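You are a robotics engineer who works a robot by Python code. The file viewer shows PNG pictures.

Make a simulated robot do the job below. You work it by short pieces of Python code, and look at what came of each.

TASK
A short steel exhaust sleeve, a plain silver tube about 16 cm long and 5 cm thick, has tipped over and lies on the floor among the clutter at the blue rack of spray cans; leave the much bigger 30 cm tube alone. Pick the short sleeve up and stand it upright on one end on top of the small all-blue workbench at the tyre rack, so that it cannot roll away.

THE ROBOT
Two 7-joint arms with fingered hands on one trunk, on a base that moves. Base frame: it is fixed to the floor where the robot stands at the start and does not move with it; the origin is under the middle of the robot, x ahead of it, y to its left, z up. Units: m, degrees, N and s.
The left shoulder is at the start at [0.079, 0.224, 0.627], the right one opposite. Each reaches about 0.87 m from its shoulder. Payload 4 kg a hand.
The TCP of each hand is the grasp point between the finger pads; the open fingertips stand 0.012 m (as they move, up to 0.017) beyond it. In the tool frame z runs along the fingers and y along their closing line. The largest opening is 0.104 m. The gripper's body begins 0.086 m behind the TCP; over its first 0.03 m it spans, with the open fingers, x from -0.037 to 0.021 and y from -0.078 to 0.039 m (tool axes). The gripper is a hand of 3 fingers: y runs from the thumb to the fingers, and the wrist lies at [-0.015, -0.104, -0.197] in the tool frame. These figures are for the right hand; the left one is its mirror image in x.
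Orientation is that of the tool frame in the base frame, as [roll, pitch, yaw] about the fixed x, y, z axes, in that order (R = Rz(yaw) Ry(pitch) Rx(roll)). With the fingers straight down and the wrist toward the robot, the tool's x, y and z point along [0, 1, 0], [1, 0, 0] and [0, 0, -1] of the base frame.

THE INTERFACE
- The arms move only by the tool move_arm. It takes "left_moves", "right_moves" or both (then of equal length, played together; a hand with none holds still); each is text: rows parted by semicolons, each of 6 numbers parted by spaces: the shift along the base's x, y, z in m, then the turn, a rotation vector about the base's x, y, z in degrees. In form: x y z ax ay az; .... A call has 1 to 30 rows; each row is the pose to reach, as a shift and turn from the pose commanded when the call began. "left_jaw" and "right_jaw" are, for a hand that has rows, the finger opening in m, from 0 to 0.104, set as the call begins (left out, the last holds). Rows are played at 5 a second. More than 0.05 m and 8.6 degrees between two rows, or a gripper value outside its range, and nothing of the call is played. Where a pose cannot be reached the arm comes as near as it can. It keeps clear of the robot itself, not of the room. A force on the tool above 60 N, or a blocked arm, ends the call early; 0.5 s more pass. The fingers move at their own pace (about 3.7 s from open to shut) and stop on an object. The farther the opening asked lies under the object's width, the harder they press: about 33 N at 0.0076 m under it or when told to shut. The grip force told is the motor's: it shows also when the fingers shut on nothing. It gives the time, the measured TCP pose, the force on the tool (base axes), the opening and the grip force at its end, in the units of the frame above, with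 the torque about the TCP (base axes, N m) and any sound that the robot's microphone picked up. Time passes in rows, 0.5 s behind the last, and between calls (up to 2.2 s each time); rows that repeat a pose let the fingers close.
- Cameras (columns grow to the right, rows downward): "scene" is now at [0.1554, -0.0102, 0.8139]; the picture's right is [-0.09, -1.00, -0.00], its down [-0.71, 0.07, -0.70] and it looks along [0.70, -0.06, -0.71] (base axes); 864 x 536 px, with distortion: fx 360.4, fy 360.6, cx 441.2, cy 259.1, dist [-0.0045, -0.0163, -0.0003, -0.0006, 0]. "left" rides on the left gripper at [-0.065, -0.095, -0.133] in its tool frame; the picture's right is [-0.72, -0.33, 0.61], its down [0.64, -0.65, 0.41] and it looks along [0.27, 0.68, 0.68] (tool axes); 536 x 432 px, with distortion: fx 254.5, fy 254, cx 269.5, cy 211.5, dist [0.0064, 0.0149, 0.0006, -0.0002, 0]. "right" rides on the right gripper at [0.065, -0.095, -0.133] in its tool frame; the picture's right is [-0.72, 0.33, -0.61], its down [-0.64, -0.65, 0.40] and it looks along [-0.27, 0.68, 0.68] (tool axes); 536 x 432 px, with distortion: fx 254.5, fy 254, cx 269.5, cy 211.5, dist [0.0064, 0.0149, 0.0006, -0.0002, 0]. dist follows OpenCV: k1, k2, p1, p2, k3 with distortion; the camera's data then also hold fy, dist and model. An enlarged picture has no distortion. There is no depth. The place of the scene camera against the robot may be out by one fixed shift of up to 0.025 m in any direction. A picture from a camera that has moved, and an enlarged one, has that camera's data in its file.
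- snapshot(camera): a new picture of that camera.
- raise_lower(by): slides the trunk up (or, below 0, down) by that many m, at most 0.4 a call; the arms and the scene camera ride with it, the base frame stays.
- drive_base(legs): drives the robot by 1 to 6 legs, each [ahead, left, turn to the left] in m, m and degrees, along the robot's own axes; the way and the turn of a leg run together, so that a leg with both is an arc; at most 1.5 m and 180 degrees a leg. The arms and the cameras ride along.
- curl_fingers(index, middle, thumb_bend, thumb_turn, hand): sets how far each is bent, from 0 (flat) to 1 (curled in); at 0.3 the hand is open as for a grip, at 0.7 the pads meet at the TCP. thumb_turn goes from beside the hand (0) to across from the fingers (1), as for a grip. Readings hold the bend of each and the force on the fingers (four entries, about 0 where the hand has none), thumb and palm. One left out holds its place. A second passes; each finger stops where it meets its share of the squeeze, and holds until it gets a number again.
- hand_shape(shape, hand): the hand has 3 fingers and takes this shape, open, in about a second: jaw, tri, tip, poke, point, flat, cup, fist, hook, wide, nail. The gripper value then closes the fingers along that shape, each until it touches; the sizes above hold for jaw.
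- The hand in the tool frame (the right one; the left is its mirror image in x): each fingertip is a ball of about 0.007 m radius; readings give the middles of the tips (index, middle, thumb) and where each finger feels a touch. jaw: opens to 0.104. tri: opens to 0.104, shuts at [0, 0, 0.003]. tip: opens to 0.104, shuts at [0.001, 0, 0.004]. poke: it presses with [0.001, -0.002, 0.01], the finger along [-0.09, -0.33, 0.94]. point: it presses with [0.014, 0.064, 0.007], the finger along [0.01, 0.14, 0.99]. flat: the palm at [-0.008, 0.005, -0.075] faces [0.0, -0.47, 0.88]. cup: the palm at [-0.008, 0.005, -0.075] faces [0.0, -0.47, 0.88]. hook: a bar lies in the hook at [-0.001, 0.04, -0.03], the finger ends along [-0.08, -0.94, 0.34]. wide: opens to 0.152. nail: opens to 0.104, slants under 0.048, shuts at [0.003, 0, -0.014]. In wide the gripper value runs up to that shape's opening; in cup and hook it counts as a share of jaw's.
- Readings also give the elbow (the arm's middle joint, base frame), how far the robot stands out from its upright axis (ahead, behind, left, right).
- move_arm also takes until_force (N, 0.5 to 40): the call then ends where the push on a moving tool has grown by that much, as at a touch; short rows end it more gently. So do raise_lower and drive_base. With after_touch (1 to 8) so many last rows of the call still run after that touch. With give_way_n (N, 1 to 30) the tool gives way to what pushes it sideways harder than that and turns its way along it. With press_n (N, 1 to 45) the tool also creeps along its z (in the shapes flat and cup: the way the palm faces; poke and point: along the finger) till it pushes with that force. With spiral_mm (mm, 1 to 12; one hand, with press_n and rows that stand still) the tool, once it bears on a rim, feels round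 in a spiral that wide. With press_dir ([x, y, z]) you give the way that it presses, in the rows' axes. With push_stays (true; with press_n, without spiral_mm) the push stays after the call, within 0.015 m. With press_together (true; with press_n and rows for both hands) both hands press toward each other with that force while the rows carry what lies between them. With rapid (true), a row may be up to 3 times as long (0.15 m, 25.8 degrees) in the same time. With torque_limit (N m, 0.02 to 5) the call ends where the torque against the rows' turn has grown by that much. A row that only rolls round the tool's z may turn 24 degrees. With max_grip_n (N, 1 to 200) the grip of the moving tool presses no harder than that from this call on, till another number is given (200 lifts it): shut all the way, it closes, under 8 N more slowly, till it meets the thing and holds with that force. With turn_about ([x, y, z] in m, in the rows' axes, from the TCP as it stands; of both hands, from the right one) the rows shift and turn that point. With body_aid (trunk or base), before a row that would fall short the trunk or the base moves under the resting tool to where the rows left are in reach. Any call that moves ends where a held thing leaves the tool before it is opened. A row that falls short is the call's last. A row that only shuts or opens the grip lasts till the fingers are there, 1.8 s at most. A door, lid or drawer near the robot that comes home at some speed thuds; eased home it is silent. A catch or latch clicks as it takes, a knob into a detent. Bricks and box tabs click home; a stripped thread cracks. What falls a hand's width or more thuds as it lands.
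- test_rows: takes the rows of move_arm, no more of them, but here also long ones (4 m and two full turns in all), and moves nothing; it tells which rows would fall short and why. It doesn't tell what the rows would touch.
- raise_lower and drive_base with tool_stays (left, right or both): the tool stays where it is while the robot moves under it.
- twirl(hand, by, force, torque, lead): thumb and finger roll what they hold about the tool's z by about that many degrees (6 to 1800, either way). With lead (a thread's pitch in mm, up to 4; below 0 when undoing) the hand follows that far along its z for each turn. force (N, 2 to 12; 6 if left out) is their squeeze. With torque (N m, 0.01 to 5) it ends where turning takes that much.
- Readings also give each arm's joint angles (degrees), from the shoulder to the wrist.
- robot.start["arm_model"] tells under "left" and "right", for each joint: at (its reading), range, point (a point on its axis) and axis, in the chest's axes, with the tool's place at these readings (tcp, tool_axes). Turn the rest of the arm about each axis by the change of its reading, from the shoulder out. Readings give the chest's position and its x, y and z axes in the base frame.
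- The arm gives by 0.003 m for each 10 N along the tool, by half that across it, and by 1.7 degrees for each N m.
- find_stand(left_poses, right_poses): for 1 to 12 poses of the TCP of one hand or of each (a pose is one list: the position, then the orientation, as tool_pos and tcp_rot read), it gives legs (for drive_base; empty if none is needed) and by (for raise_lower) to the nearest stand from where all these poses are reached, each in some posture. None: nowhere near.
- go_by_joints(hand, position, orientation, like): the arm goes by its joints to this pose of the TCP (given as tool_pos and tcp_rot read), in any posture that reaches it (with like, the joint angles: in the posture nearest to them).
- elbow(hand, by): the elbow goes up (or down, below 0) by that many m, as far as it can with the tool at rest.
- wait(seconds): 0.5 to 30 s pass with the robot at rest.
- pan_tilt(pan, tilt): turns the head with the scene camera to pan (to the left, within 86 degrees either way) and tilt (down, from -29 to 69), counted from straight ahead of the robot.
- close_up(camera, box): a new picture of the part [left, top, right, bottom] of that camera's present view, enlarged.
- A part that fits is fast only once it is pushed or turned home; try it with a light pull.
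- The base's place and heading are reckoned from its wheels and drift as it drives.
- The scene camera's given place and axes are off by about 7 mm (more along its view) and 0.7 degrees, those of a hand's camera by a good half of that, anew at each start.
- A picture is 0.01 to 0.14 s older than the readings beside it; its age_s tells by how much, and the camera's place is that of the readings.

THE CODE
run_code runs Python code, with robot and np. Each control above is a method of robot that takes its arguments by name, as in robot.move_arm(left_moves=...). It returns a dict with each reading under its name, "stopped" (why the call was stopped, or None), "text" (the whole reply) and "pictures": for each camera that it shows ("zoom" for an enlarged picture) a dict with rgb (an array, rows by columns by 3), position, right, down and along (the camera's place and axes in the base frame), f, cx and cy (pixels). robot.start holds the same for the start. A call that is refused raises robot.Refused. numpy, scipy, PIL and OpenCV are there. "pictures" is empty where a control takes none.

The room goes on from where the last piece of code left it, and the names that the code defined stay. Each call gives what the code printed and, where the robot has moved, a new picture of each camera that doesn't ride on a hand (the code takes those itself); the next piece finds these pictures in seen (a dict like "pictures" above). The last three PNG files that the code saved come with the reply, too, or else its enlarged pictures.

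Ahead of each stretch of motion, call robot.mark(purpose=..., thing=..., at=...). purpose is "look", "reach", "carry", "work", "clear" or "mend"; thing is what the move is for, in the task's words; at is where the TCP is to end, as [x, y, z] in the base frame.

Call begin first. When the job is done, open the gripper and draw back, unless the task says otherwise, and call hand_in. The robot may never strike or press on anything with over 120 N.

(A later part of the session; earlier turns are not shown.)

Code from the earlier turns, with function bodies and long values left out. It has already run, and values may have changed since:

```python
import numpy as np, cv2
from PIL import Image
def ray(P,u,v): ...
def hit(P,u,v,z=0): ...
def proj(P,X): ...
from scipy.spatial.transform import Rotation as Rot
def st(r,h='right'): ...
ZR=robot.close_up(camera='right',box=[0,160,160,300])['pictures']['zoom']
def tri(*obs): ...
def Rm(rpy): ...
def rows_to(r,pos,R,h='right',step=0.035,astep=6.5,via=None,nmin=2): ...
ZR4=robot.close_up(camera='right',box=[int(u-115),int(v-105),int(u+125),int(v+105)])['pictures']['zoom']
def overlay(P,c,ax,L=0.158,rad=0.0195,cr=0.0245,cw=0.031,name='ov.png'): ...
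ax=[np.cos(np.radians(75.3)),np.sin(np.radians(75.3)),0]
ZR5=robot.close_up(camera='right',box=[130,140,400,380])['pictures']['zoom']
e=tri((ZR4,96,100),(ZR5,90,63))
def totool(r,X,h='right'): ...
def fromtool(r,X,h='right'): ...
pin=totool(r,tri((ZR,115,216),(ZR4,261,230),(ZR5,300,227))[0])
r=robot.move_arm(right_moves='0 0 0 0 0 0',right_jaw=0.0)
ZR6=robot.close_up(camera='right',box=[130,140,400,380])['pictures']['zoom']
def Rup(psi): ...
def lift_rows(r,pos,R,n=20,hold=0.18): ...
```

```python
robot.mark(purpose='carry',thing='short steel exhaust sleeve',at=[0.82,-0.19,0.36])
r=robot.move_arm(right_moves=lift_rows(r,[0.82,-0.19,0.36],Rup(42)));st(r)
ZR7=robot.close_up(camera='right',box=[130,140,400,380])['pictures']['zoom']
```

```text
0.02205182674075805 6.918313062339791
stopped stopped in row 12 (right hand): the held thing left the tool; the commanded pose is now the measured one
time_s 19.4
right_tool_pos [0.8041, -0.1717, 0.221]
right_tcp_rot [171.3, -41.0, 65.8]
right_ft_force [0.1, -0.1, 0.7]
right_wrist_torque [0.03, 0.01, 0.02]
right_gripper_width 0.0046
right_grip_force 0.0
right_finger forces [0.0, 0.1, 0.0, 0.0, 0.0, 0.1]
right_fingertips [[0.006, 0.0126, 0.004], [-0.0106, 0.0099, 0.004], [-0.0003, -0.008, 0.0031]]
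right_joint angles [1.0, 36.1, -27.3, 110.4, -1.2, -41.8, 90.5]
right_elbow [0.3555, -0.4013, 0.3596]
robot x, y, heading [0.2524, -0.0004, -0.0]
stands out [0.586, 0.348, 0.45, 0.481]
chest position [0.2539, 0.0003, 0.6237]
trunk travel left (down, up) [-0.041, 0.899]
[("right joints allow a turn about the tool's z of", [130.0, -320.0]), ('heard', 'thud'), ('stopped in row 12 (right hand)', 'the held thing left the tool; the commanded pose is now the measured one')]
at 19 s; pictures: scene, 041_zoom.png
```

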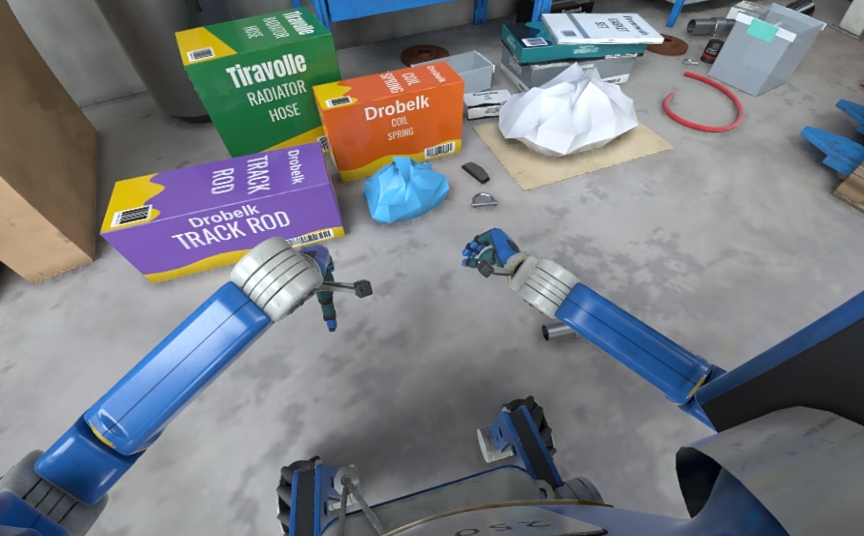

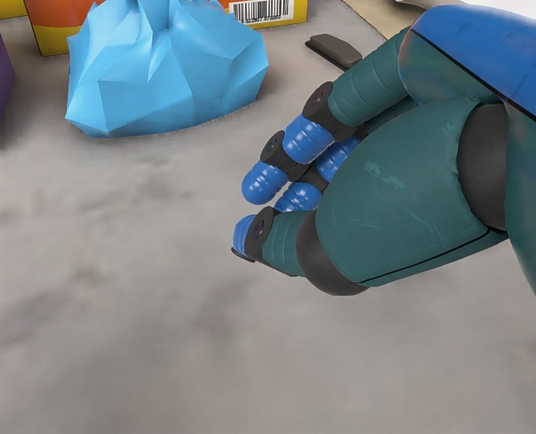

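```python
print(r['text'])
S8=robot.snapshot(camera='scene')['pictures']['scene']
Z8=robot.close_up(camera='scene',box=[510,285,650,372])['pictures']['zoom']
print(hit(S8,546,332,0.026))
L8=robot.snapshot(camera='left')['pictures']['left'];R8=robot.snapshot(camera='right')['pictures']['right']
Image.fromarray(Z8['rgb']).save('z8.png');Image.fromarray(L8['rgb']).save('l8.png');Image.fromarray(R8['rgb']).save('r8.png')
```

```text
time_s: 19.4
left_tool_pos: [0.7525, 0.0939, 0.273]
left_tcp_rot: [-179.9, -0.1, 90.0]
left_ft_force: [-0.8, -1.2, -0.8]
left_wrist_torque: [0.02, -0.03, -0.01]
left_gripper_width: 0.1034
left_grip_force: 0.1
left_shape: jaw
left_bend: [0.3, 0.3, 0.3, 0.97]
left_finger forces: [0.0, 0.1, 0.1, 0.0, 0.0, 0.0]
left_fingertips: [[-0.0059, 0.0576, 0.0025], [0.0105, 0.0594, 0.0037], [0.0002, -0.0587, 0.0025]]
left_joint angles: [25.7, 33.9, -43.1, 120.1, 12.7, -89.7, 57.3]
left_elbow: [0.4836, 0.3745, 0.3915]
right_tool_pos: [0.8041, -0.1717, 0.221]
right_tcp_rot: [171.3, -41.0, 65.8]
right_ft_force: [0.1, -0.1, 0.7]
right_wrist_torque: [0.03, 0.01, 0.02]
right_gripper_width: 0.0046
right_grip_force: 0.0
right_shape: jaw
right_bend: [0.66, 0.67, 0.7, 1.0]
right_finger forces: [0.0, 0.1, 0.0, 0.0, 0.0, 0.1]
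right_fingertips: [[0.006, 0.0126, 0.004], [-0.0106, 0.0099, 0.004], [-0.0003, -0.008, 0.0031]]
right_joint angles: [1.0, 36.1, -27.3, 110.4, -1.2, -41.8, 90.5]
right_elbow: [0.3555, -0.4013, 0.3596]
right joints allow a turn about the tool's z of: [130.0, -320.0]
trunk travel left (down, up): [-0.041, 0.899]
robot x, y, heading: [0.2524, -0.0004, -0.0]
stands out: [0.586, 0.348, 0.45, 0.481]
chest position: [0.2539, 0.0003, 0.6237]
chest axes: [[1.0, 0.0, -0.0019], [0.0, 1.0, 0.0004], [0.0019, -0.0004, 1.0]]
head pan, tilt: [-15.0, 52.0]
heard: thud
stopped in row 12 (right hand): the held thing left the tool; the commanded pose is now the measured one
[ 0.7052 -0.3639  0.026 ]
at 21 s; pictures: z8.png, l8.png, r8.png
```

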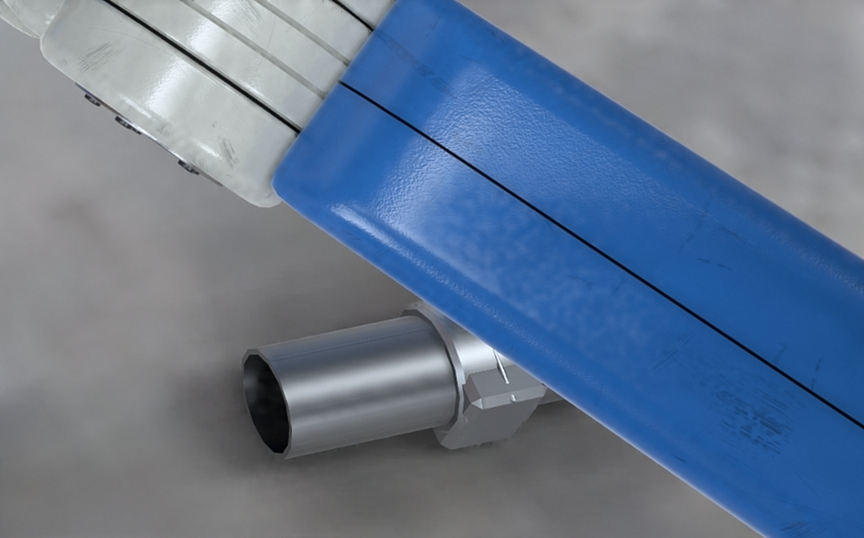

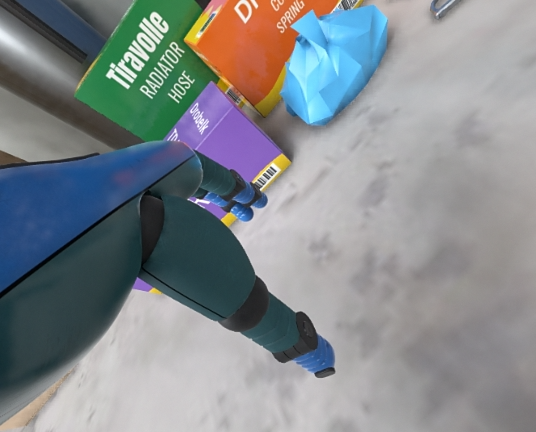

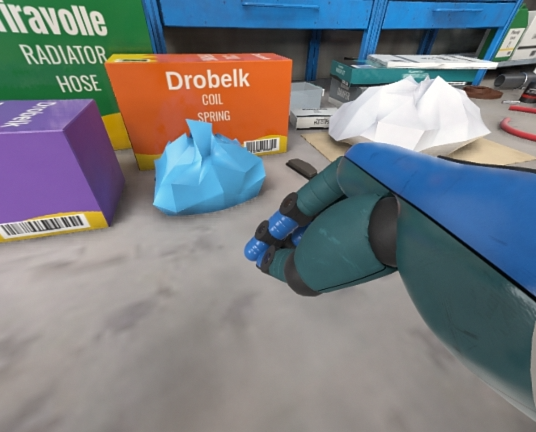

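```python
a=hit(Z8,266,404,0.026);b=hit(Z8,432,370,0.026);print(a,b,np.linalg.norm(a-b),np.degrees(np.arctan2(*(a-b)[[1,0]])))
# edges
for (p,q) in (((250,350),(410,316)),((285,458),(445,425))):
    A=hit(Z8,*p,0.026);B=hit(Z8,*q,0.026);print(np.degrees(np.arctan2(*(A-B)[[1,0]])))
r6={'right_tool_pos':[0.792,-0.1553,0.0236],'right_tcp_rot':[180,-0.1,75.5]}
def toolplane(rr,P,u,v,x):
    o,d=ray(P,u,v);o=totool(rr,o);d=Rm(rr['right_tcp_rot']).inv().apply(d);return o+d*(x-o[0])/d[0]
print('closed .038')
for n,u,v,x in (('iDIP cap',289,116,0.015),('iPIP cap',333,79,0.019),('tDIP cap',238,283,0.010),('tMCP',325,295,0.002),('tCMC',495,165,0.002)):
    print(n,toolplane(r6,ZR6,u,v,x))
print('open .09')
for n,u,v,x in (('itip',290,118,0.006),('iDIP cap',299,93,0.015),('iPIP cap',338,67,0.019),('tDIP cap',217,336,0.008),('tMCP',320,300,0.0),('tCMC',495,165,0.0)):
    print(n,toolplane({'right_tool_pos':[0.7914,-0.1564,0.0224],'right_tcp_rot':[180,-0.1,75.5]},ZR5,u,v,x))
ZLh=robot.close_up(camera='scene',box=[440,215,540,295])['pictures']['zoom']
```

```text
[ 0.6575 -0.3598  0.026 ] [ 0.6537 -0.4262  0.026 ] 0.0665242760858295 86.7686818764744
87.37323709468426
86.65963924066179
closed .038
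iDIP cap [ 0.015   0.0352 -0.0116]
iPIP cap [ 0.019   0.0308 -0.0421]
tDIP cap [ 0.01   -0.0388 -0.0194]
tMCP [ 0.002  -0.0429 -0.0484]
tCMC [ 0.002  -0.0207 -0.0911]
open .09
itip [0.006  0.0559 0.0075]
iDIP cap [ 0.015   0.0513 -0.0109]
iPIP cap [ 0.019   0.038  -0.0428]
tDIP cap [ 0.008  -0.0535 -0.0169]
tMCP [ 0.     -0.0429 -0.045 ]
tCMC [ 0.     -0.0188 -0.0907]
at 21 s; pictures: 047_zoom.png
```

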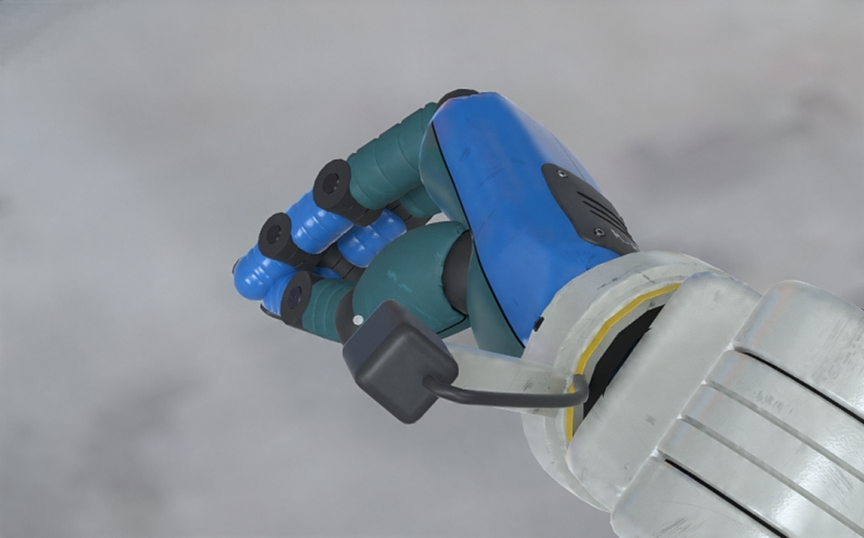

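```python
Z9=robot.close_up(camera='scene',box=[510,285,650,372])['pictures']['zoom']
S9=robot.snapshot(camera='scene')['pictures']['scene']
Image.fromarray(Z9['rgb']).save('z9.png');Image.fromarray(S9['rgb']).save('s9.png')
for z in (0.05,0.1,0.15): print(hit(S9,530,398,z),hit(S9,555,440,z))
rows=rows_to(r,[0.64,-0.382,0.014],Rm([180,0,87]))
print(robot.test_rows(right_moves=rows)['text'])
```

```text
[ 0.5684 -0.2584  0.05  ] [ 0.483  -0.2731  0.05  ]
[ 0.5569 -0.2429  0.1   ] [ 0.4772 -0.2566  0.1   ]
[ 0.5455 -0.2274  0.15  ] [ 0.4714 -0.2401  0.15  ]
every row is in reach
right fingertips at the last pose, as now bent (base frame): [[0.643, -0.375, 0.008], [0.643, -0.395, 0.009], [0.641, -0.385, 0.013]]
at 21 s; pictures: scene, z9.png, s9.png
```

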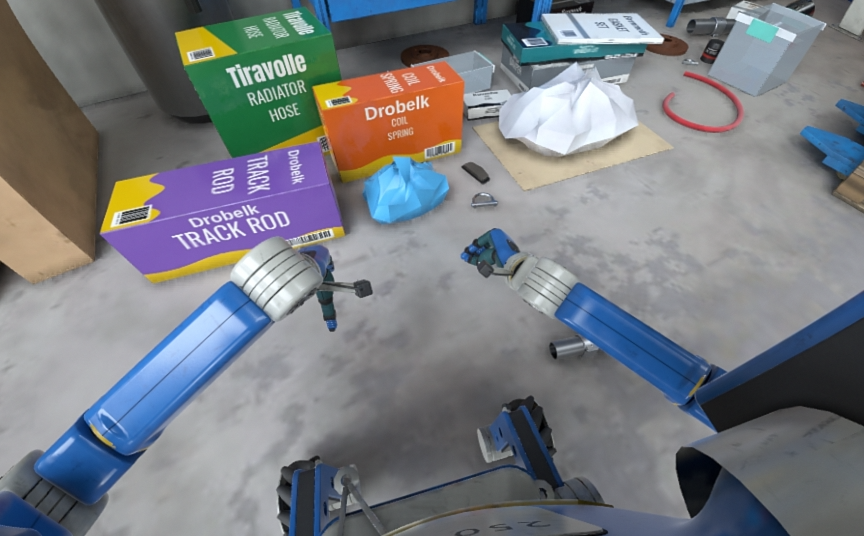

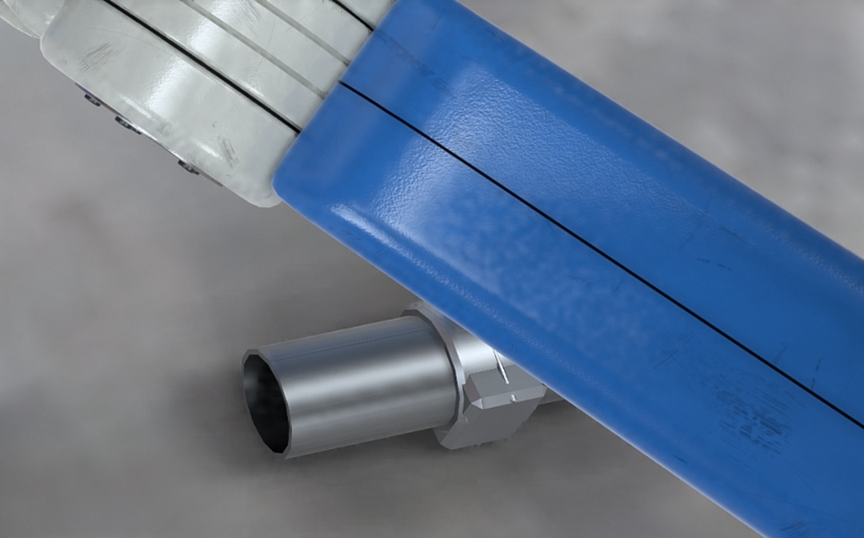

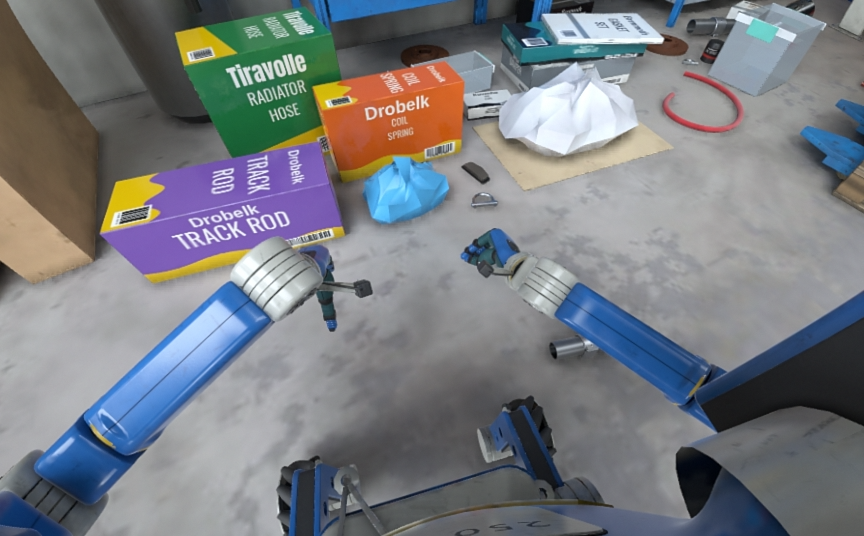

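```python
robot.mark(purpose='mend',thing='short steel exhaust sleeve',at=[0.641,-0.382,0.014])
rows=rows_to(r,[0.641,-0.382,0.10],Rm([180,0,87]),via=[0.68,-0.36,0.21],step=0.03)
r=robot.move_arm(right_moves=rows,right_jaw=0.08);st(r);r10=r
R10=robot.snapshot(camera='right')['pictures']['right']
u,v=proj(R10,[0.64,-0.41,0.026]);print(u,v)
ZR10=robot.close_up(camera='right',box=[int(u-115),int(v-105),int(u+125),int(v+105)])['pictures']['zoom']
Z10=robot.close_up(camera='scene',box=[510,285,650,372])['pictures']['zoom']
ax=[np.cos(np.radians(87)),np.sin(np.radians(87)),0]
Image.fromarray(ZR10['rgb']).save('zr10.png');overlay(ZR10,[0.639,-0.419,0.026],ax,L=0.16,name='o1.png');Image.fromarray(Z10['rgb']).save('z10.png')
```

```text
stopped None
time_s 24.8
right_tool_pos [0.6401, -0.3834, 0.0981]
right_tcp_rot [-179.9, -0.2, 87.1]
right_ft_force [0.2, 0.2, -0.4]
right_wrist_torque [0.05, 0.06, -0.03]
right_gripper_width 0.0859
right_grip_force 0.0
right_finger forces [0.0, 0.1, 0.0, 0.2, 0.0, 0.0]
right_fingertips [[0.0054, 0.0463, 0.0065], [-0.0111, 0.0474, 0.0036], [-0.0001, -0.0476, 0.0034]]
right_joint angles [-8.5, 68.7, -39.0, 107.2, 7.0, -32.3, 68.3]
right_elbow [0.3116, -0.5178, 0.491]
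robot x, y, heading [0.2524, -0.0004, -0.0]
stands out [0.577, 0.348, 0.449, 0.593]
chest position [0.2526, -0.0007, 0.6249]
trunk travel left (down, up) [-0.041, 0.899]
[("right joints allow a turn about the tool's z of", [120.0, -310.0])]
239.63955542640366 298.56778975920156
at 25 s; pictures: scene, zr10.png, o1.png, z10.png
```

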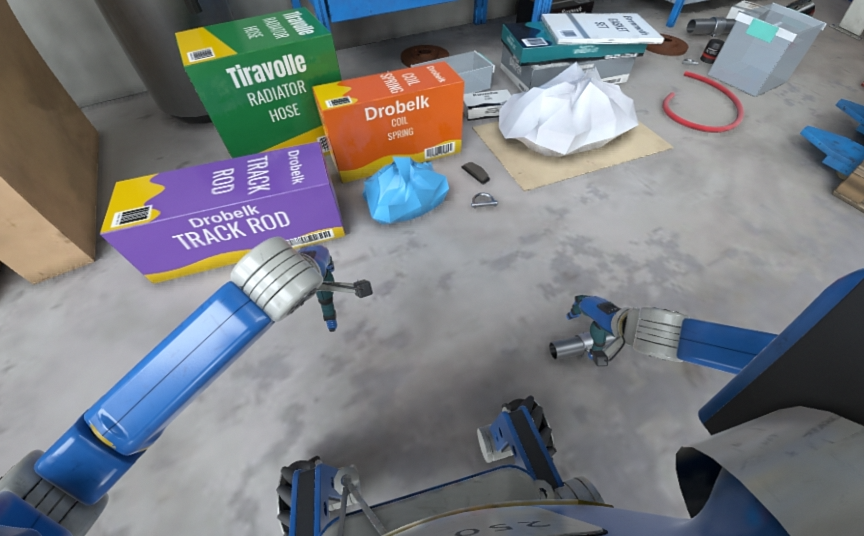

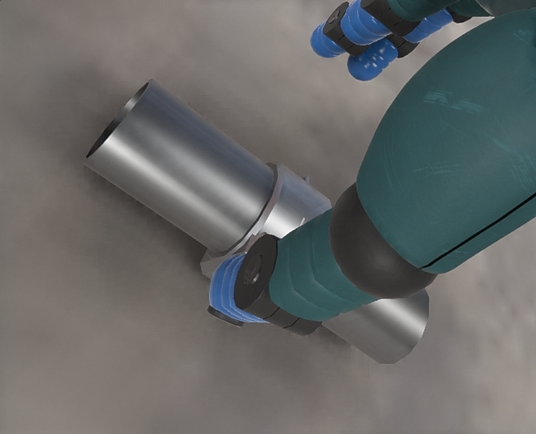

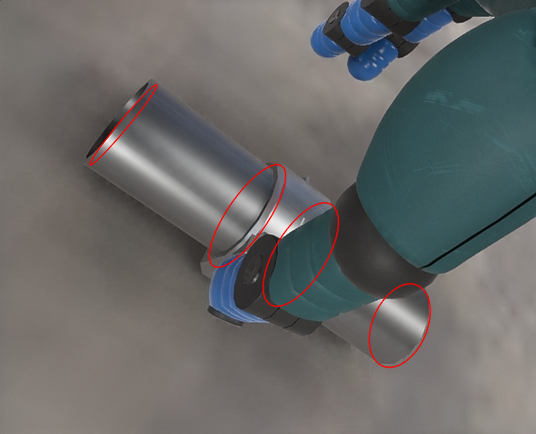

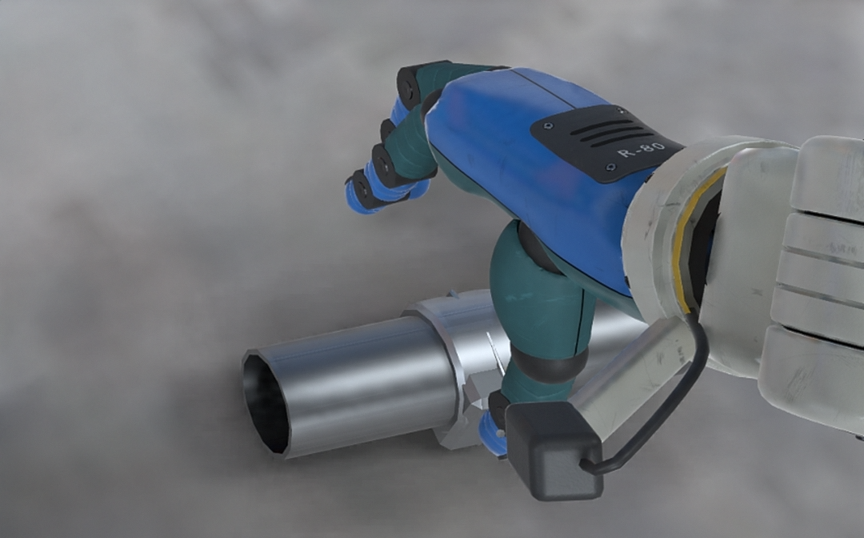

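```python
rows='; '.join(f'{0.0005*s:.4f} {0.002*s:.4f} {-0.085*s:.4f} 0 0 0' for s in (0.2,0.45,0.7,0.87,0.96,1.0))
print(robot.test_rows(right_moves=rows)['text'])
r=robot.move_arm(right_moves=rows);st(r);r11=r
ZR11=robot.close_up(camera='right',box=[150,150,420,390])['pictures']['zoom']
overlay(ZR11,[0.6392,-0.417,0.026],ax,L=0.16,name='o1.png')
```

```text
every row is in reach
right fingertips at the last pose, as now bent (base frame): [[0.687, -0.378, 0.007], [0.687, -0.395, 0.009], [0.593, -0.379, 0.01]]
stopped None
time_s 26.5
right_tool_pos [0.6407, -0.3824, 0.0142]
right_tcp_rot [-179.9, -0.1, 87.1]
right_ft_force [0.0, -0.3, -1.0]
right_wrist_torque [-0.02, 0.01, -0.03]
right_gripper_width 0.0859
right_grip_force 0.1
right_finger forces [0.1, 0.1, 0.1, 0.1, 0.0, 0.0]
right_fingertips [[0.0063, 0.0465, 0.0058], [-0.0111, 0.0474, 0.0036], [-0.0001, -0.0476, 0.0034]]
right_joint angles [-6.3, 55.7, -41.2, 89.8, 0.5, -24.6, 65.4]
right_elbow [0.3152, -0.4763, 0.4286]
robot x, y, heading [0.2524, -0.0004, -0.0]
stands out [0.577, 0.348, 0.449, 0.555]
chest position [0.2526, -0.0007, 0.6249]
trunk travel left (down, up) [-0.041, 0.899]
[("right joints allow a turn about the tool's z of", [210.0, -310.0])]
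at 27 s; pictures: scene, o1.png
```

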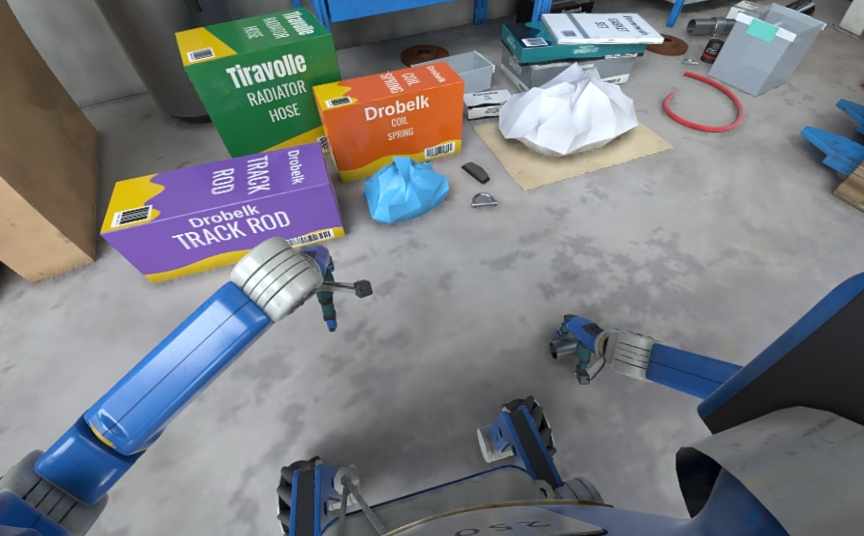

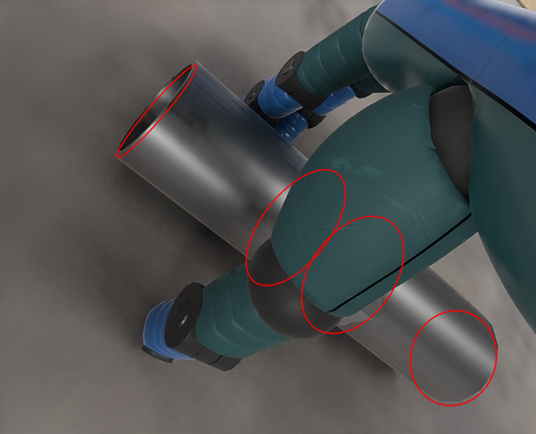

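```python
r=robot.move_arm(right_moves='0 0.003 0 0 0 0;'+';'.join(['0 0.003 0 0 0 0']*9),right_jaw=0.0);st(r);r12=r
ZR12=robot.close_up(camera='right',box=[150,150,420,390])['pictures']['zoom']
Z12=robot.close_up(camera='scene',box=[520,300,640,390])['pictures']['zoom']
```

```text
stopped None
time_s 29.0
right_tool_pos [0.6407, -0.379, 0.0149]
right_tcp_rot [-179.8, -0.2, 87.0]
right_ft_force [0.4, 0.6, -0.3]
right_wrist_torque [0.01, 0.03, 0.01]
right_gripper_width 0.052
right_grip_force 0.1
right_finger forces [0.0, 0.0, 0.0, 0.0, 0.1, 0.0]
right_fingertips [[0.0064, 0.055, 0.0042], [-0.0105, 0.0235, 0.0037], [0.0002, -0.0259, 0.0027]]
right_joint angles [-6.4, 55.3, -41.0, 90.1, 0.2, -25.0, 65.4]
right_elbow [0.3134, -0.4771, 0.426]
robot x, y, heading [0.2524, -0.0004, -0.0]
stands out [0.577, 0.348, 0.449, 0.554]
chest position [0.2526, -0.0006, 0.6249]
trunk travel left (down, up) [-0.041, 0.899]
[('left_mean force', [0.12, -0.01, -0.1]), ('right_mean force', [0.02, 0.0, 0.12]), ("right joints allow a turn about the tool's z of", [210.0, -310.0])]
at 29 s; pictures: scene, 062_zoom.png, 063_zoom.png
```

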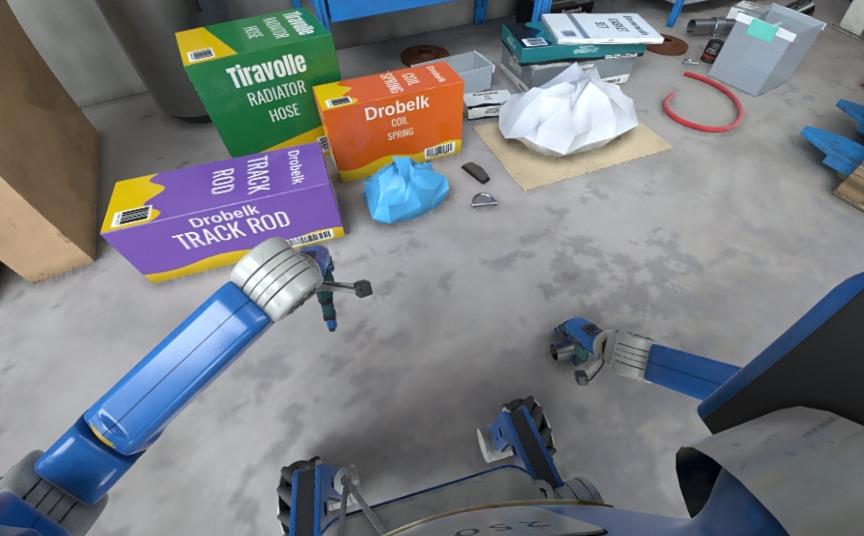

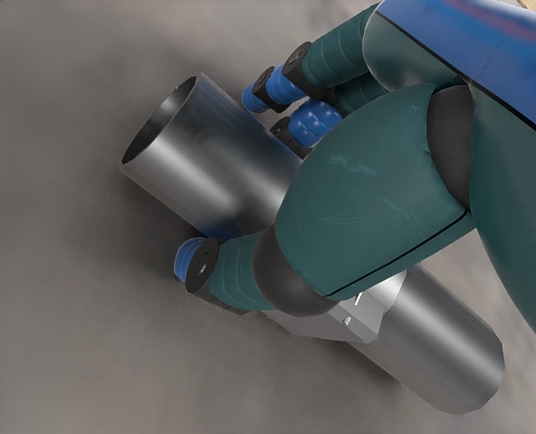

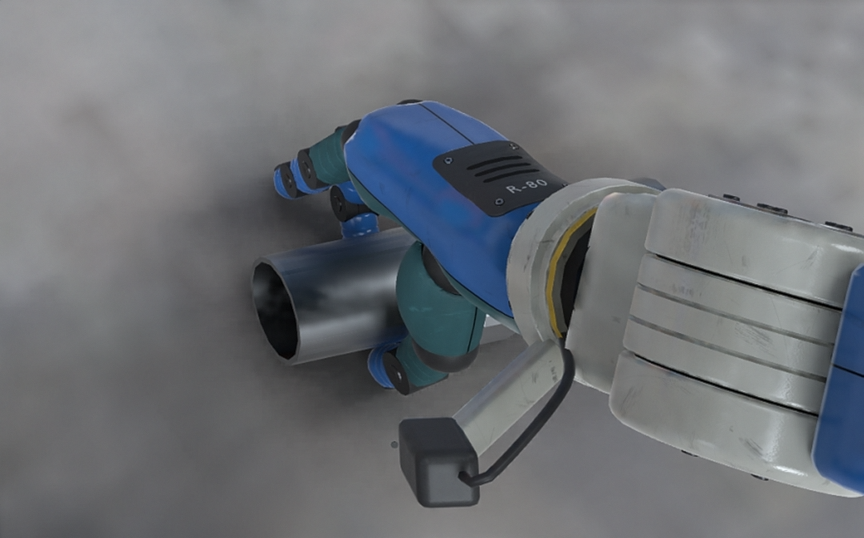

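```python
print(r['text'][r['text'].find('right_tool_pos'):])
r=robot.wait(seconds=0.5);st(r);print(r['right_bend'])
ZR13=robot.close_up(camera='right',box=[150,150,420,390])['pictures']['zoom']
Z13=robot.close_up(camera='scene',box=[520,300,640,390])['pictures']['zoom']
```

```text
right_tool_pos: [0.6407, -0.379, 0.0149]
right_tcp_rot: [-179.8, -0.2, 87.0]
right_ft_force: [0.4, 0.6, -0.3]
right_mean force: [0.02, 0.0, 0.12]
right_wrist_torque: [0.01, 0.03, 0.01]
right_gripper_width: 0.052
right_grip_force: 0.1
right_shape: jaw
right_bend: [0.33, 0.57, 0.5, 1.0]
right_finger forces: [0.0, 0.0, 0.0, 0.0, 0.1, 0.0]
right_fingertips: [[0.0064, 0.055, 0.0042], [-0.0105, 0.0235, 0.0037], [0.0002, -0.0259, 0.0027]]
right_joint angles: [-6.4, 55.3, -41.0, 90.1, 0.2, -25.0, 65.4]
right_elbow: [0.3134, -0.4771, 0.426]
right joints allow a turn about the tool's z of: [210.0, -310.0]
trunk travel left (down, up): [-0.041, 0.899]
robot x, y, heading: [0.2524, -0.0004, -0.0]
stands out: [0.577, 0.348, 0.449, 0.554]
chest position: [0.2526, -0.0006, 0.6249]
chest axes: [[1.0, -0.0001, -0.0016], [0.0001, 1.0, 0.0009], [0.0016, -0.0009, 1.0]]
head pan, tilt: [-15.0, 52.0]
stopped None
time_s 30.0
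right_tool_pos [0.6405, -0.3795, 0.0115]
right_tcp_rot [-179.8, -0.2, 87.0]
right_ft_force [1.5, -0.4, 0.4]
right_wrist_torque [0.07, -0.11, -0.02]
right_gripper_width 0.0449
right_grip_force 33.0
right_finger forces [9.4, 4.7, 0.0, 0.1, 10.8, 0.0]
right_fingertips [[0.0048, 0.0406, 0.0066], [-0.0113, 0.0187, 0.0032], [0.0017, -0.0086, -0.0004]]
right_joint angles [-6.4, 55.3, -41.1, 89.9, 0.2, -24.9, 65.4]
right_elbow [0.3124, -0.475, 0.4272]
robot x, y, heading [0.2524, -0.0004, -0.0]
stands out [0.577, 0.348, 0.449, 0.554]
chest position [0.2527, -0.0008, 0.6248]
trunk travel left (down, up) [-0.041, 0.899]
[('left_mean force', [0.28, 0.25, -0.04]), ('right_mean force', [0.25, -0.08, -0.41]), ('right_touch', [[0.0084, 0.0309, -0.0232], [-0.0104, 0.0185, -0.0029], [0.0012, -0.0053, -0.0066]])]
[0.4, 0.62, 0.64, 1.0]
at 30 s; pictures: scene, 066_zoom.png, 067_zoom.png
```

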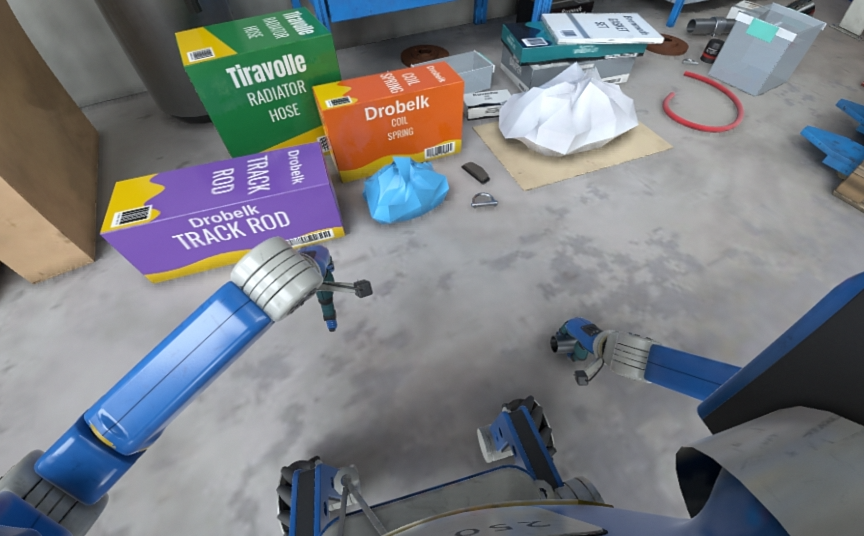

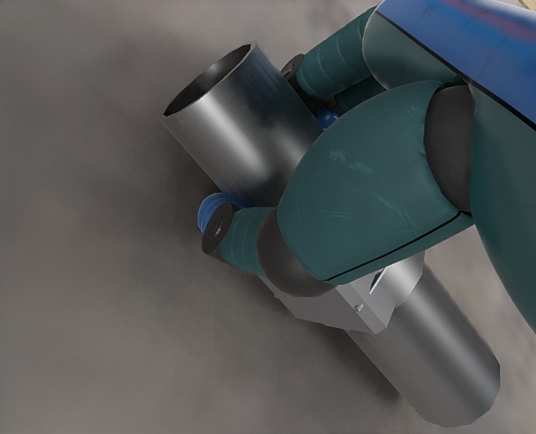

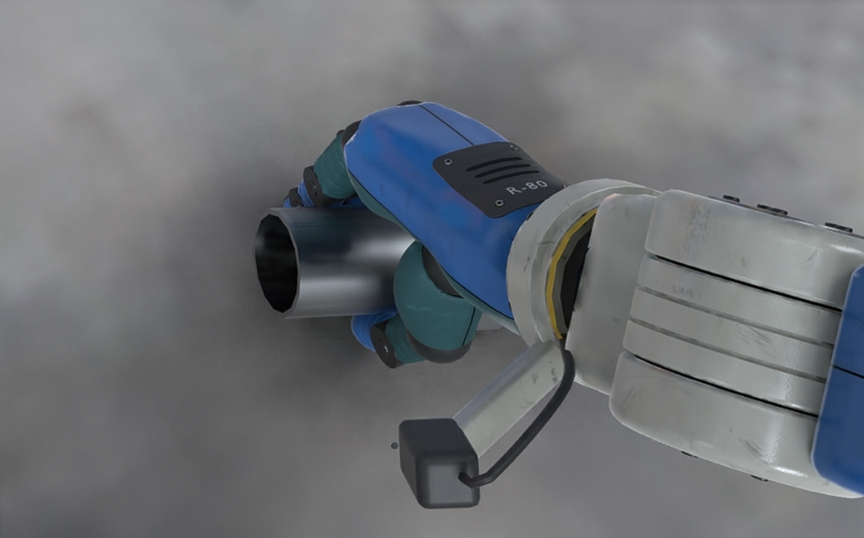

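```python
r=robot.wait(seconds=1.0);st(r);print(r['right_bend']);r14=r
ZR14=robot.close_up(camera='right',box=[150,150,440,410])['pictures']['zoom']
Z14=robot.close_up(camera='scene',box=[520,300,640,390])['pictures']['zoom']
```

```text
stopped None
time_s 31.0
right_tool_pos [0.64, -0.3791, 0.0121]
right_tcp_rot [-179.8, -0.2, 87.0]
right_ft_force [-0.7, -0.3, 0.5]
right_wrist_torque [0.08, 0.02, -0.04]
right_gripper_width 0.0124
right_grip_force 32.8
right_finger forces [12.6, 23.1, 0.1, 0.1, 32.9, 0.0]
right_fingertips [[0.0057, 0.0211, 0.0032], [-0.01, 0.0087, 0.0041], [0.003, 0.0007, 0.0002]]
right_joint angles [-6.5, 55.1, -41.0, 89.9, 0.0, -25.0, 65.4]
right_elbow [0.313, -0.4769, 0.4258]
robot x, y, heading [0.2524, -0.0004, -0.0]
stands out [0.577, 0.348, 0.449, 0.553]
chest position [0.2528, -0.0009, 0.6248]
trunk travel left (down, up) [-0.041, 0.899]
[('left_mean force', [-0.09, -0.18, 0.14]), ('right_mean force', [1.19, -0.06, -0.17]), ('right_touch', [[0.0087, 0.0312, -0.0418], [-0.0095, 0.0263, -0.0204], [0.0025, -0.0082, -0.0248]])]
[0.6, 0.69, 0.75, 1.0]
at 31 s; pictures: scene, 070_zoom.png, 071_zoom.png
```

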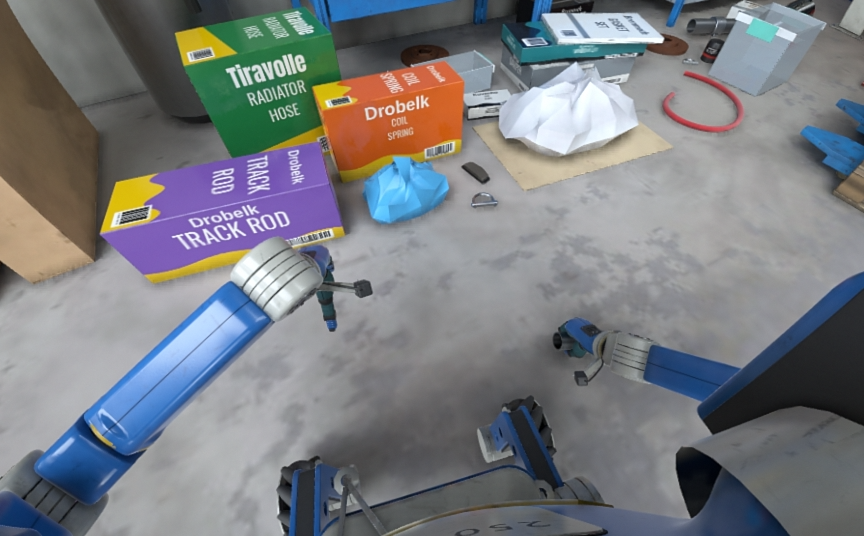

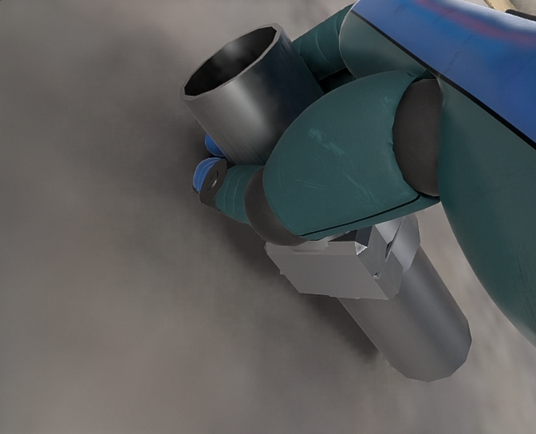

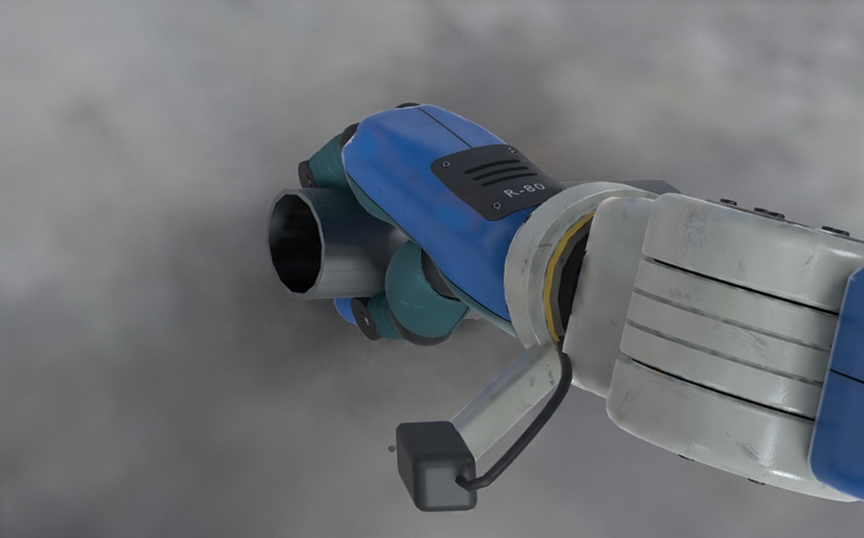

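```python
robot.mark(purpose='carry',thing='short steel exhaust sleeve',at=[0.80,-0.22,0.36])
r=robot.move_arm(right_moves='; '.join(f'0 0 {z} 0 0 0' for z in (0.006,0.016,0.03,0.042,0.05)));st(r);print(r['right_bend']);r15=r
ZR15=robot.close_up(camera='right',box=[150,150,440,410])['pictures']['zoom']
Z15=robot.close_up(camera='scene',box=[530,285,670,380])['pictures']['zoom']
```

```text
stopped None
time_s 32.5
right_tool_pos [0.6408, -0.3791, 0.0631]
right_tcp_rot [-179.9, -0.3, 87.0]
right_ft_force [-0.5, -0.1, -3.9]
right_wrist_torque [0.18, 0.02, -0.02]
right_gripper_width 0.0123
right_grip_force 33.3
right_finger forces [13.3, 21.9, 0.0, 0.1, 33.2, 0.0]
right_fingertips [[0.0041, 0.0213, 0.0027], [-0.0111, 0.0069, 0.0027], [0.0018, 0.0026, 0.0006]]
right_joint angles [-7.7, 62.9, -40.2, 100.9, 3.9, -30.1, 67.1]
right_elbow [0.3106, -0.4999, 0.4624]
robot x, y, heading [0.2524, -0.0004, -0.0]
stands out [0.577, 0.348, 0.449, 0.579]
chest position [0.2528, -0.001, 0.6251]
trunk travel left (down, up) [-0.041, 0.899]
[('right_touch', [[0.0086, 0.0308, -0.0424], [-0.0118, 0.0275, -0.0234], [0.0008, -0.0081, -0.0263]]), ("right joints allow a turn about the tool's z of", [230.0, -310.0])]
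[0.6, 0.7, 0.75, 1.0]
at 32 s; pictures: scene, 074_zoom.png, 075_zoom.png
```

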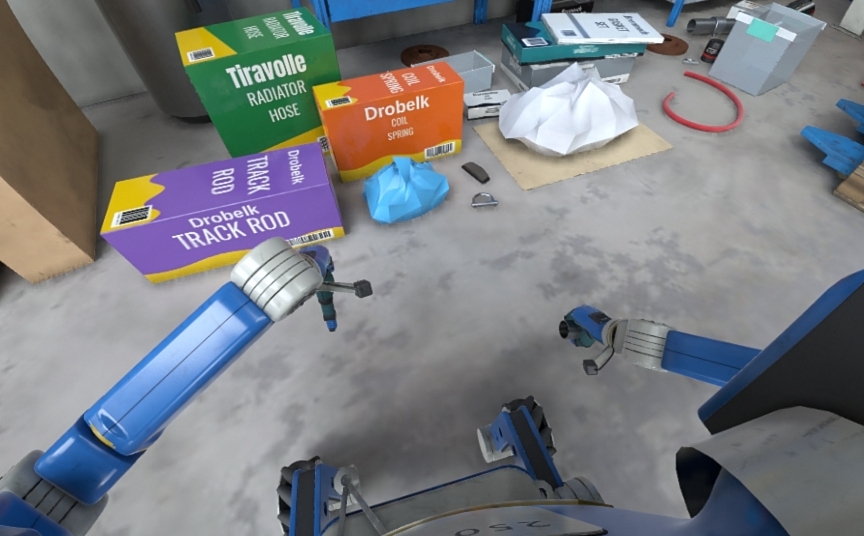

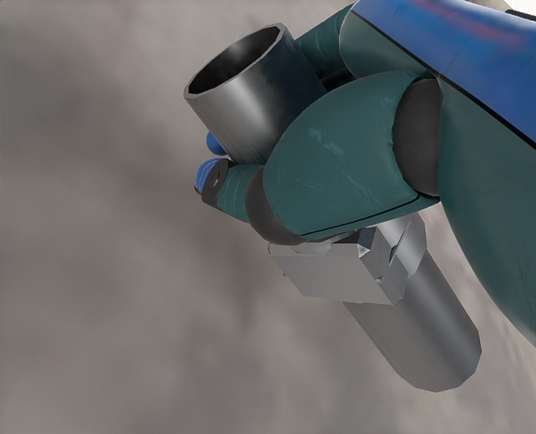

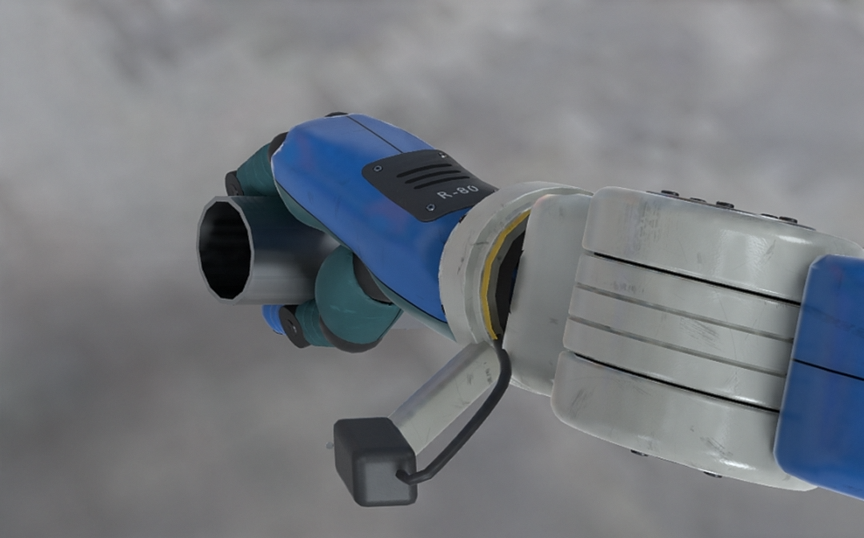

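```python
from scipy.optimize import least_squares
def cam_tool(rr,P):
    Ri=Rm(rr['right_tcp_rot']).inv();Q=dict(P)
    Q['position']=totool(rr,P['position'])
    for k in ('right','down','along'):Q[k]=Ri.apply(P[k])
    return Q
def circ(Q,c,a,rad,n=180):
    e1=np.cross(a,[0,0.2,1]);e1/=np.linalg.norm(e1);e2=np.cross(a,e1);t=np.linspace(0,2*np.pi,n)[:,None]
    X=c+rad*(np.cos(t)*e1+np.sin(t)*e2)-Q['position']
    return np.c_[Q['f']*(X@Q['right'])/(X@Q['along'])+Q['cx'],Q['f']*(X@Q['down'])/(X@Q['along'])+Q['cy']]
def pdist(poly,p):
    A=poly[:-1];B=poly[1:];t=np.clip(((p-A)*(B-A)).sum(1)/((B-A)**2).sum(1),0,1)
    return np.linalg.norm(A+t[:,None]*(B-A)-p,axis=1).min()
def fit(Q,top,bot,sides,x0,L=0.16,rad=0.0195):
    def un(x):
        a=np.array([1,x[3],x[4]]);return x[:3],a/np.linalg.norm(a)
    def res(x):
        c,a=un(x);o=[]
        T=circ(Q,c,a,rad);B=circ(Q,c-a*L,a,rad)
        o+=[pdist(T,np.array(p,float)) for p in top];o+=[pdist(B,np.array(p,float)) for p in bot]
        for p in sides:
            oo,d=ray(Q,*p);n=np.cross(d,a);n/=np.linalg.norm(n);o.append((abs((c-oo)@n)-rad)*Q['f']/0.17)
        return o
    s=least_squares(res,x0,x_scale=[.01,.01,.01,.1,.1]);c,a=un(s.x)
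    print('top',c,'axis',a,'bottom',c-a*L,'rms',np.sqrt(np.mean(s.fun**2)));return c,a
Q15=cam_tool(r15,ZR15)
top=[(183,93),(190,78),(215,55),(250,34),(275,23),(287,26),(283,43),(262,62),(225,85),(195,98)]
bot=[(402,376),(415,388),(437,393),(458,388),(475,372),(481,350),(477,333)]
sides=[(344,305),(402,376),(427,250),(477,333),(186,100),(232,163),(288,27),(325,93)]
ct,at=fit(Q15,top,bot,sides,[0.04,0.02,-0.045,0.2,-0.2])
overlay(Q15,ct-at*0.08,at,L=0.16,name='o1.png')
ZR16=robot.close_up(camera='right',box=[150,150,440,410])['pictures']['zoom']
overlay(cam_tool(r15,ZR16),ct-at*0.08,at,L=0.16,name='o2.png')
```

```text
top [ 0.0373  0.0076 -0.0475] axis [ 0.9778  0.0803 -0.1935] bottom [-0.1191 -0.0052 -0.0165] rms 1.1234525568339027
at 32 s; pictures: o1.png, o2.png
```

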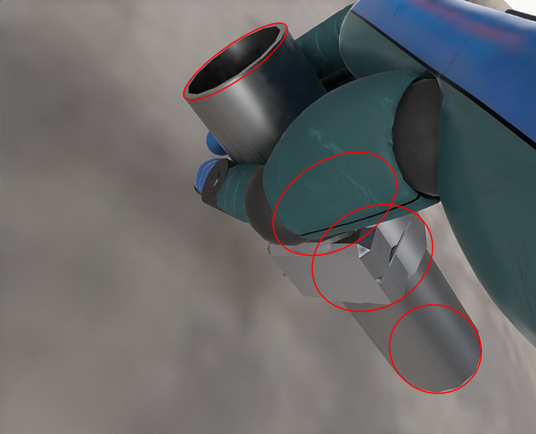

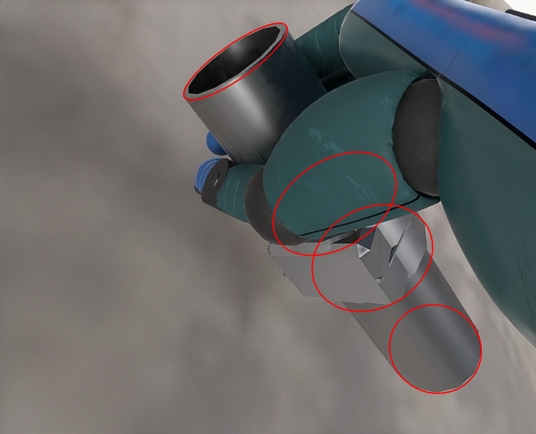

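```python
robot.mark(purpose='carry',thing='short steel exhaust sleeve',at=[0.77,-0.25,0.32])
rows=rows_to(r,[0.77,-0.25,0.32],Rm(r['right_tcp_rot']),via=[0.70,-0.34,0.2],step=0.028)
print(robot.test_rows(right_moves=rows)['text'])
r=robot.move_arm(right_moves=rows);st(r)
def check(name='hand.png'):
    global ZH
    ZH=robot.close_up(camera='right',box=[150,150,440,410])['pictures']['zoom']
    Q=dict(Q15);Q['rgb']=ZH['rgb'];overlay(Q,ct-at*0.08,at,L=0.16,name=name)
check()
```

```text
every row is in reach
right fingertips at the last pose, as now bent (base frame): [[0.791, -0.245, 0.318], [0.776, -0.26, 0.317], [0.772, -0.247, 0.32]]
stopped None
time_s 36.0
right_tool_pos [0.7707, -0.251, 0.3197]
right_tcp_rot [-179.8, -0.3, 87.0]
right_ft_force [-0.5, -0.7, -3.3]
right_wrist_torque [0.2, 0.02, 0.03]
right_gripper_width 0.0117
right_grip_force 33.3
right_finger forces [14.3, 21.0, 0.0, 0.0, 32.2, 0.1]
right_fingertips [[0.006, 0.0219, 0.0031], [-0.0105, 0.0063, 0.0004], [0.001, 0.0017, -0.0006]]
right_joint angles [26.9, 67.0, -37.9, 124.3, 36.8, -72.3, 61.1]
right_elbow [0.4514, -0.4995, 0.5188]
robot x, y, heading [0.2524, -0.0004, -0.0]
stands out [0.577, 0.348, 0.449, 0.578]
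chest position [0.2529, -0.0006, 0.6247]
trunk travel left (down, up) [-0.041, 0.899]
[('right_touch', [[0.0095, 0.0309, -0.0445], [-0.0124, 0.0272, -0.0243], [0.0007, -0.0083, -0.0279]]), ("right joints allow a turn about the tool's z of", [110.0, -220.0])]
at 36 s; pictures: scene, hand.png
```

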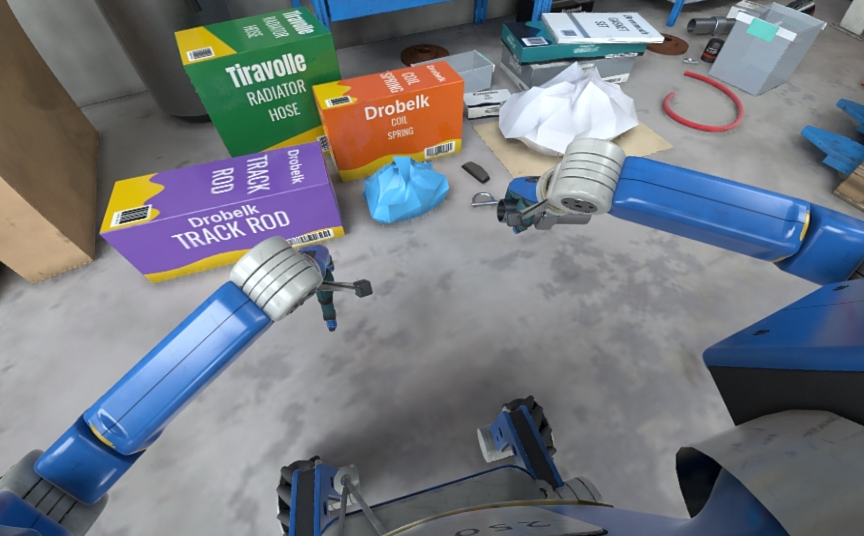

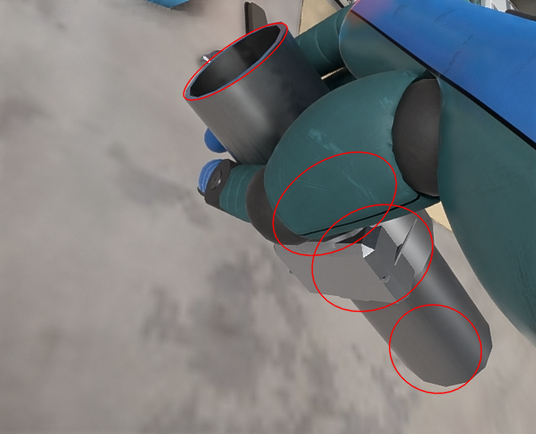

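```python
robot.mark(purpose='carry',thing='short steel exhaust sleeve',at=[0.50,0.52,0.72])
r=robot.raise_lower(by=0.4);print(r['stopped'])
r=robot.pan_tilt(pan=86,tilt=10)
r=robot.drive_base(legs=[[0,0,100]]);st(r)
S20=robot.snapshot(camera='scene')['pictures']['scene'];check()
```

```text
None
stopped None
time_s 47.9
right_tool_pos [0.3896, 0.5599, 0.7197]
right_tcp_rot [-179.9, 0.0, -171.2]
right_ft_force [-0.3, 0.3, -4.2]
right_wrist_torque [-0.04, 0.16, 0.01]
right_gripper_width 0.0121
right_grip_force 33.2
right_finger forces [15.2, 20.8, 0.0, 0.0, 33.6, 0.1]
right_fingertips [[0.0063, 0.0229, 0.0032], [-0.0094, 0.005, 0.0011], [0.0011, 0.0019, -0.0014]]
right_joint angles [26.9, 66.8, -38.0, 124.4, 36.4, -72.8, 61.1]
right_elbow [0.7009, 0.2983, 0.918]
robot x, y, heading [0.2526, -0.0034, 101.8]
stands out [0.577, 0.344, 0.449, 0.577]
chest position [0.2527, 0.0037, 1.0238]
trunk travel left (down, up) [-0.44, 0.5]
[('right_touch', [[0.0104, 0.0305, -0.0454], [-0.0113, 0.0259, -0.0242], [0.0005, -0.0079, -0.0285]])]
at 48 s; pictures: scene, hand.png
```

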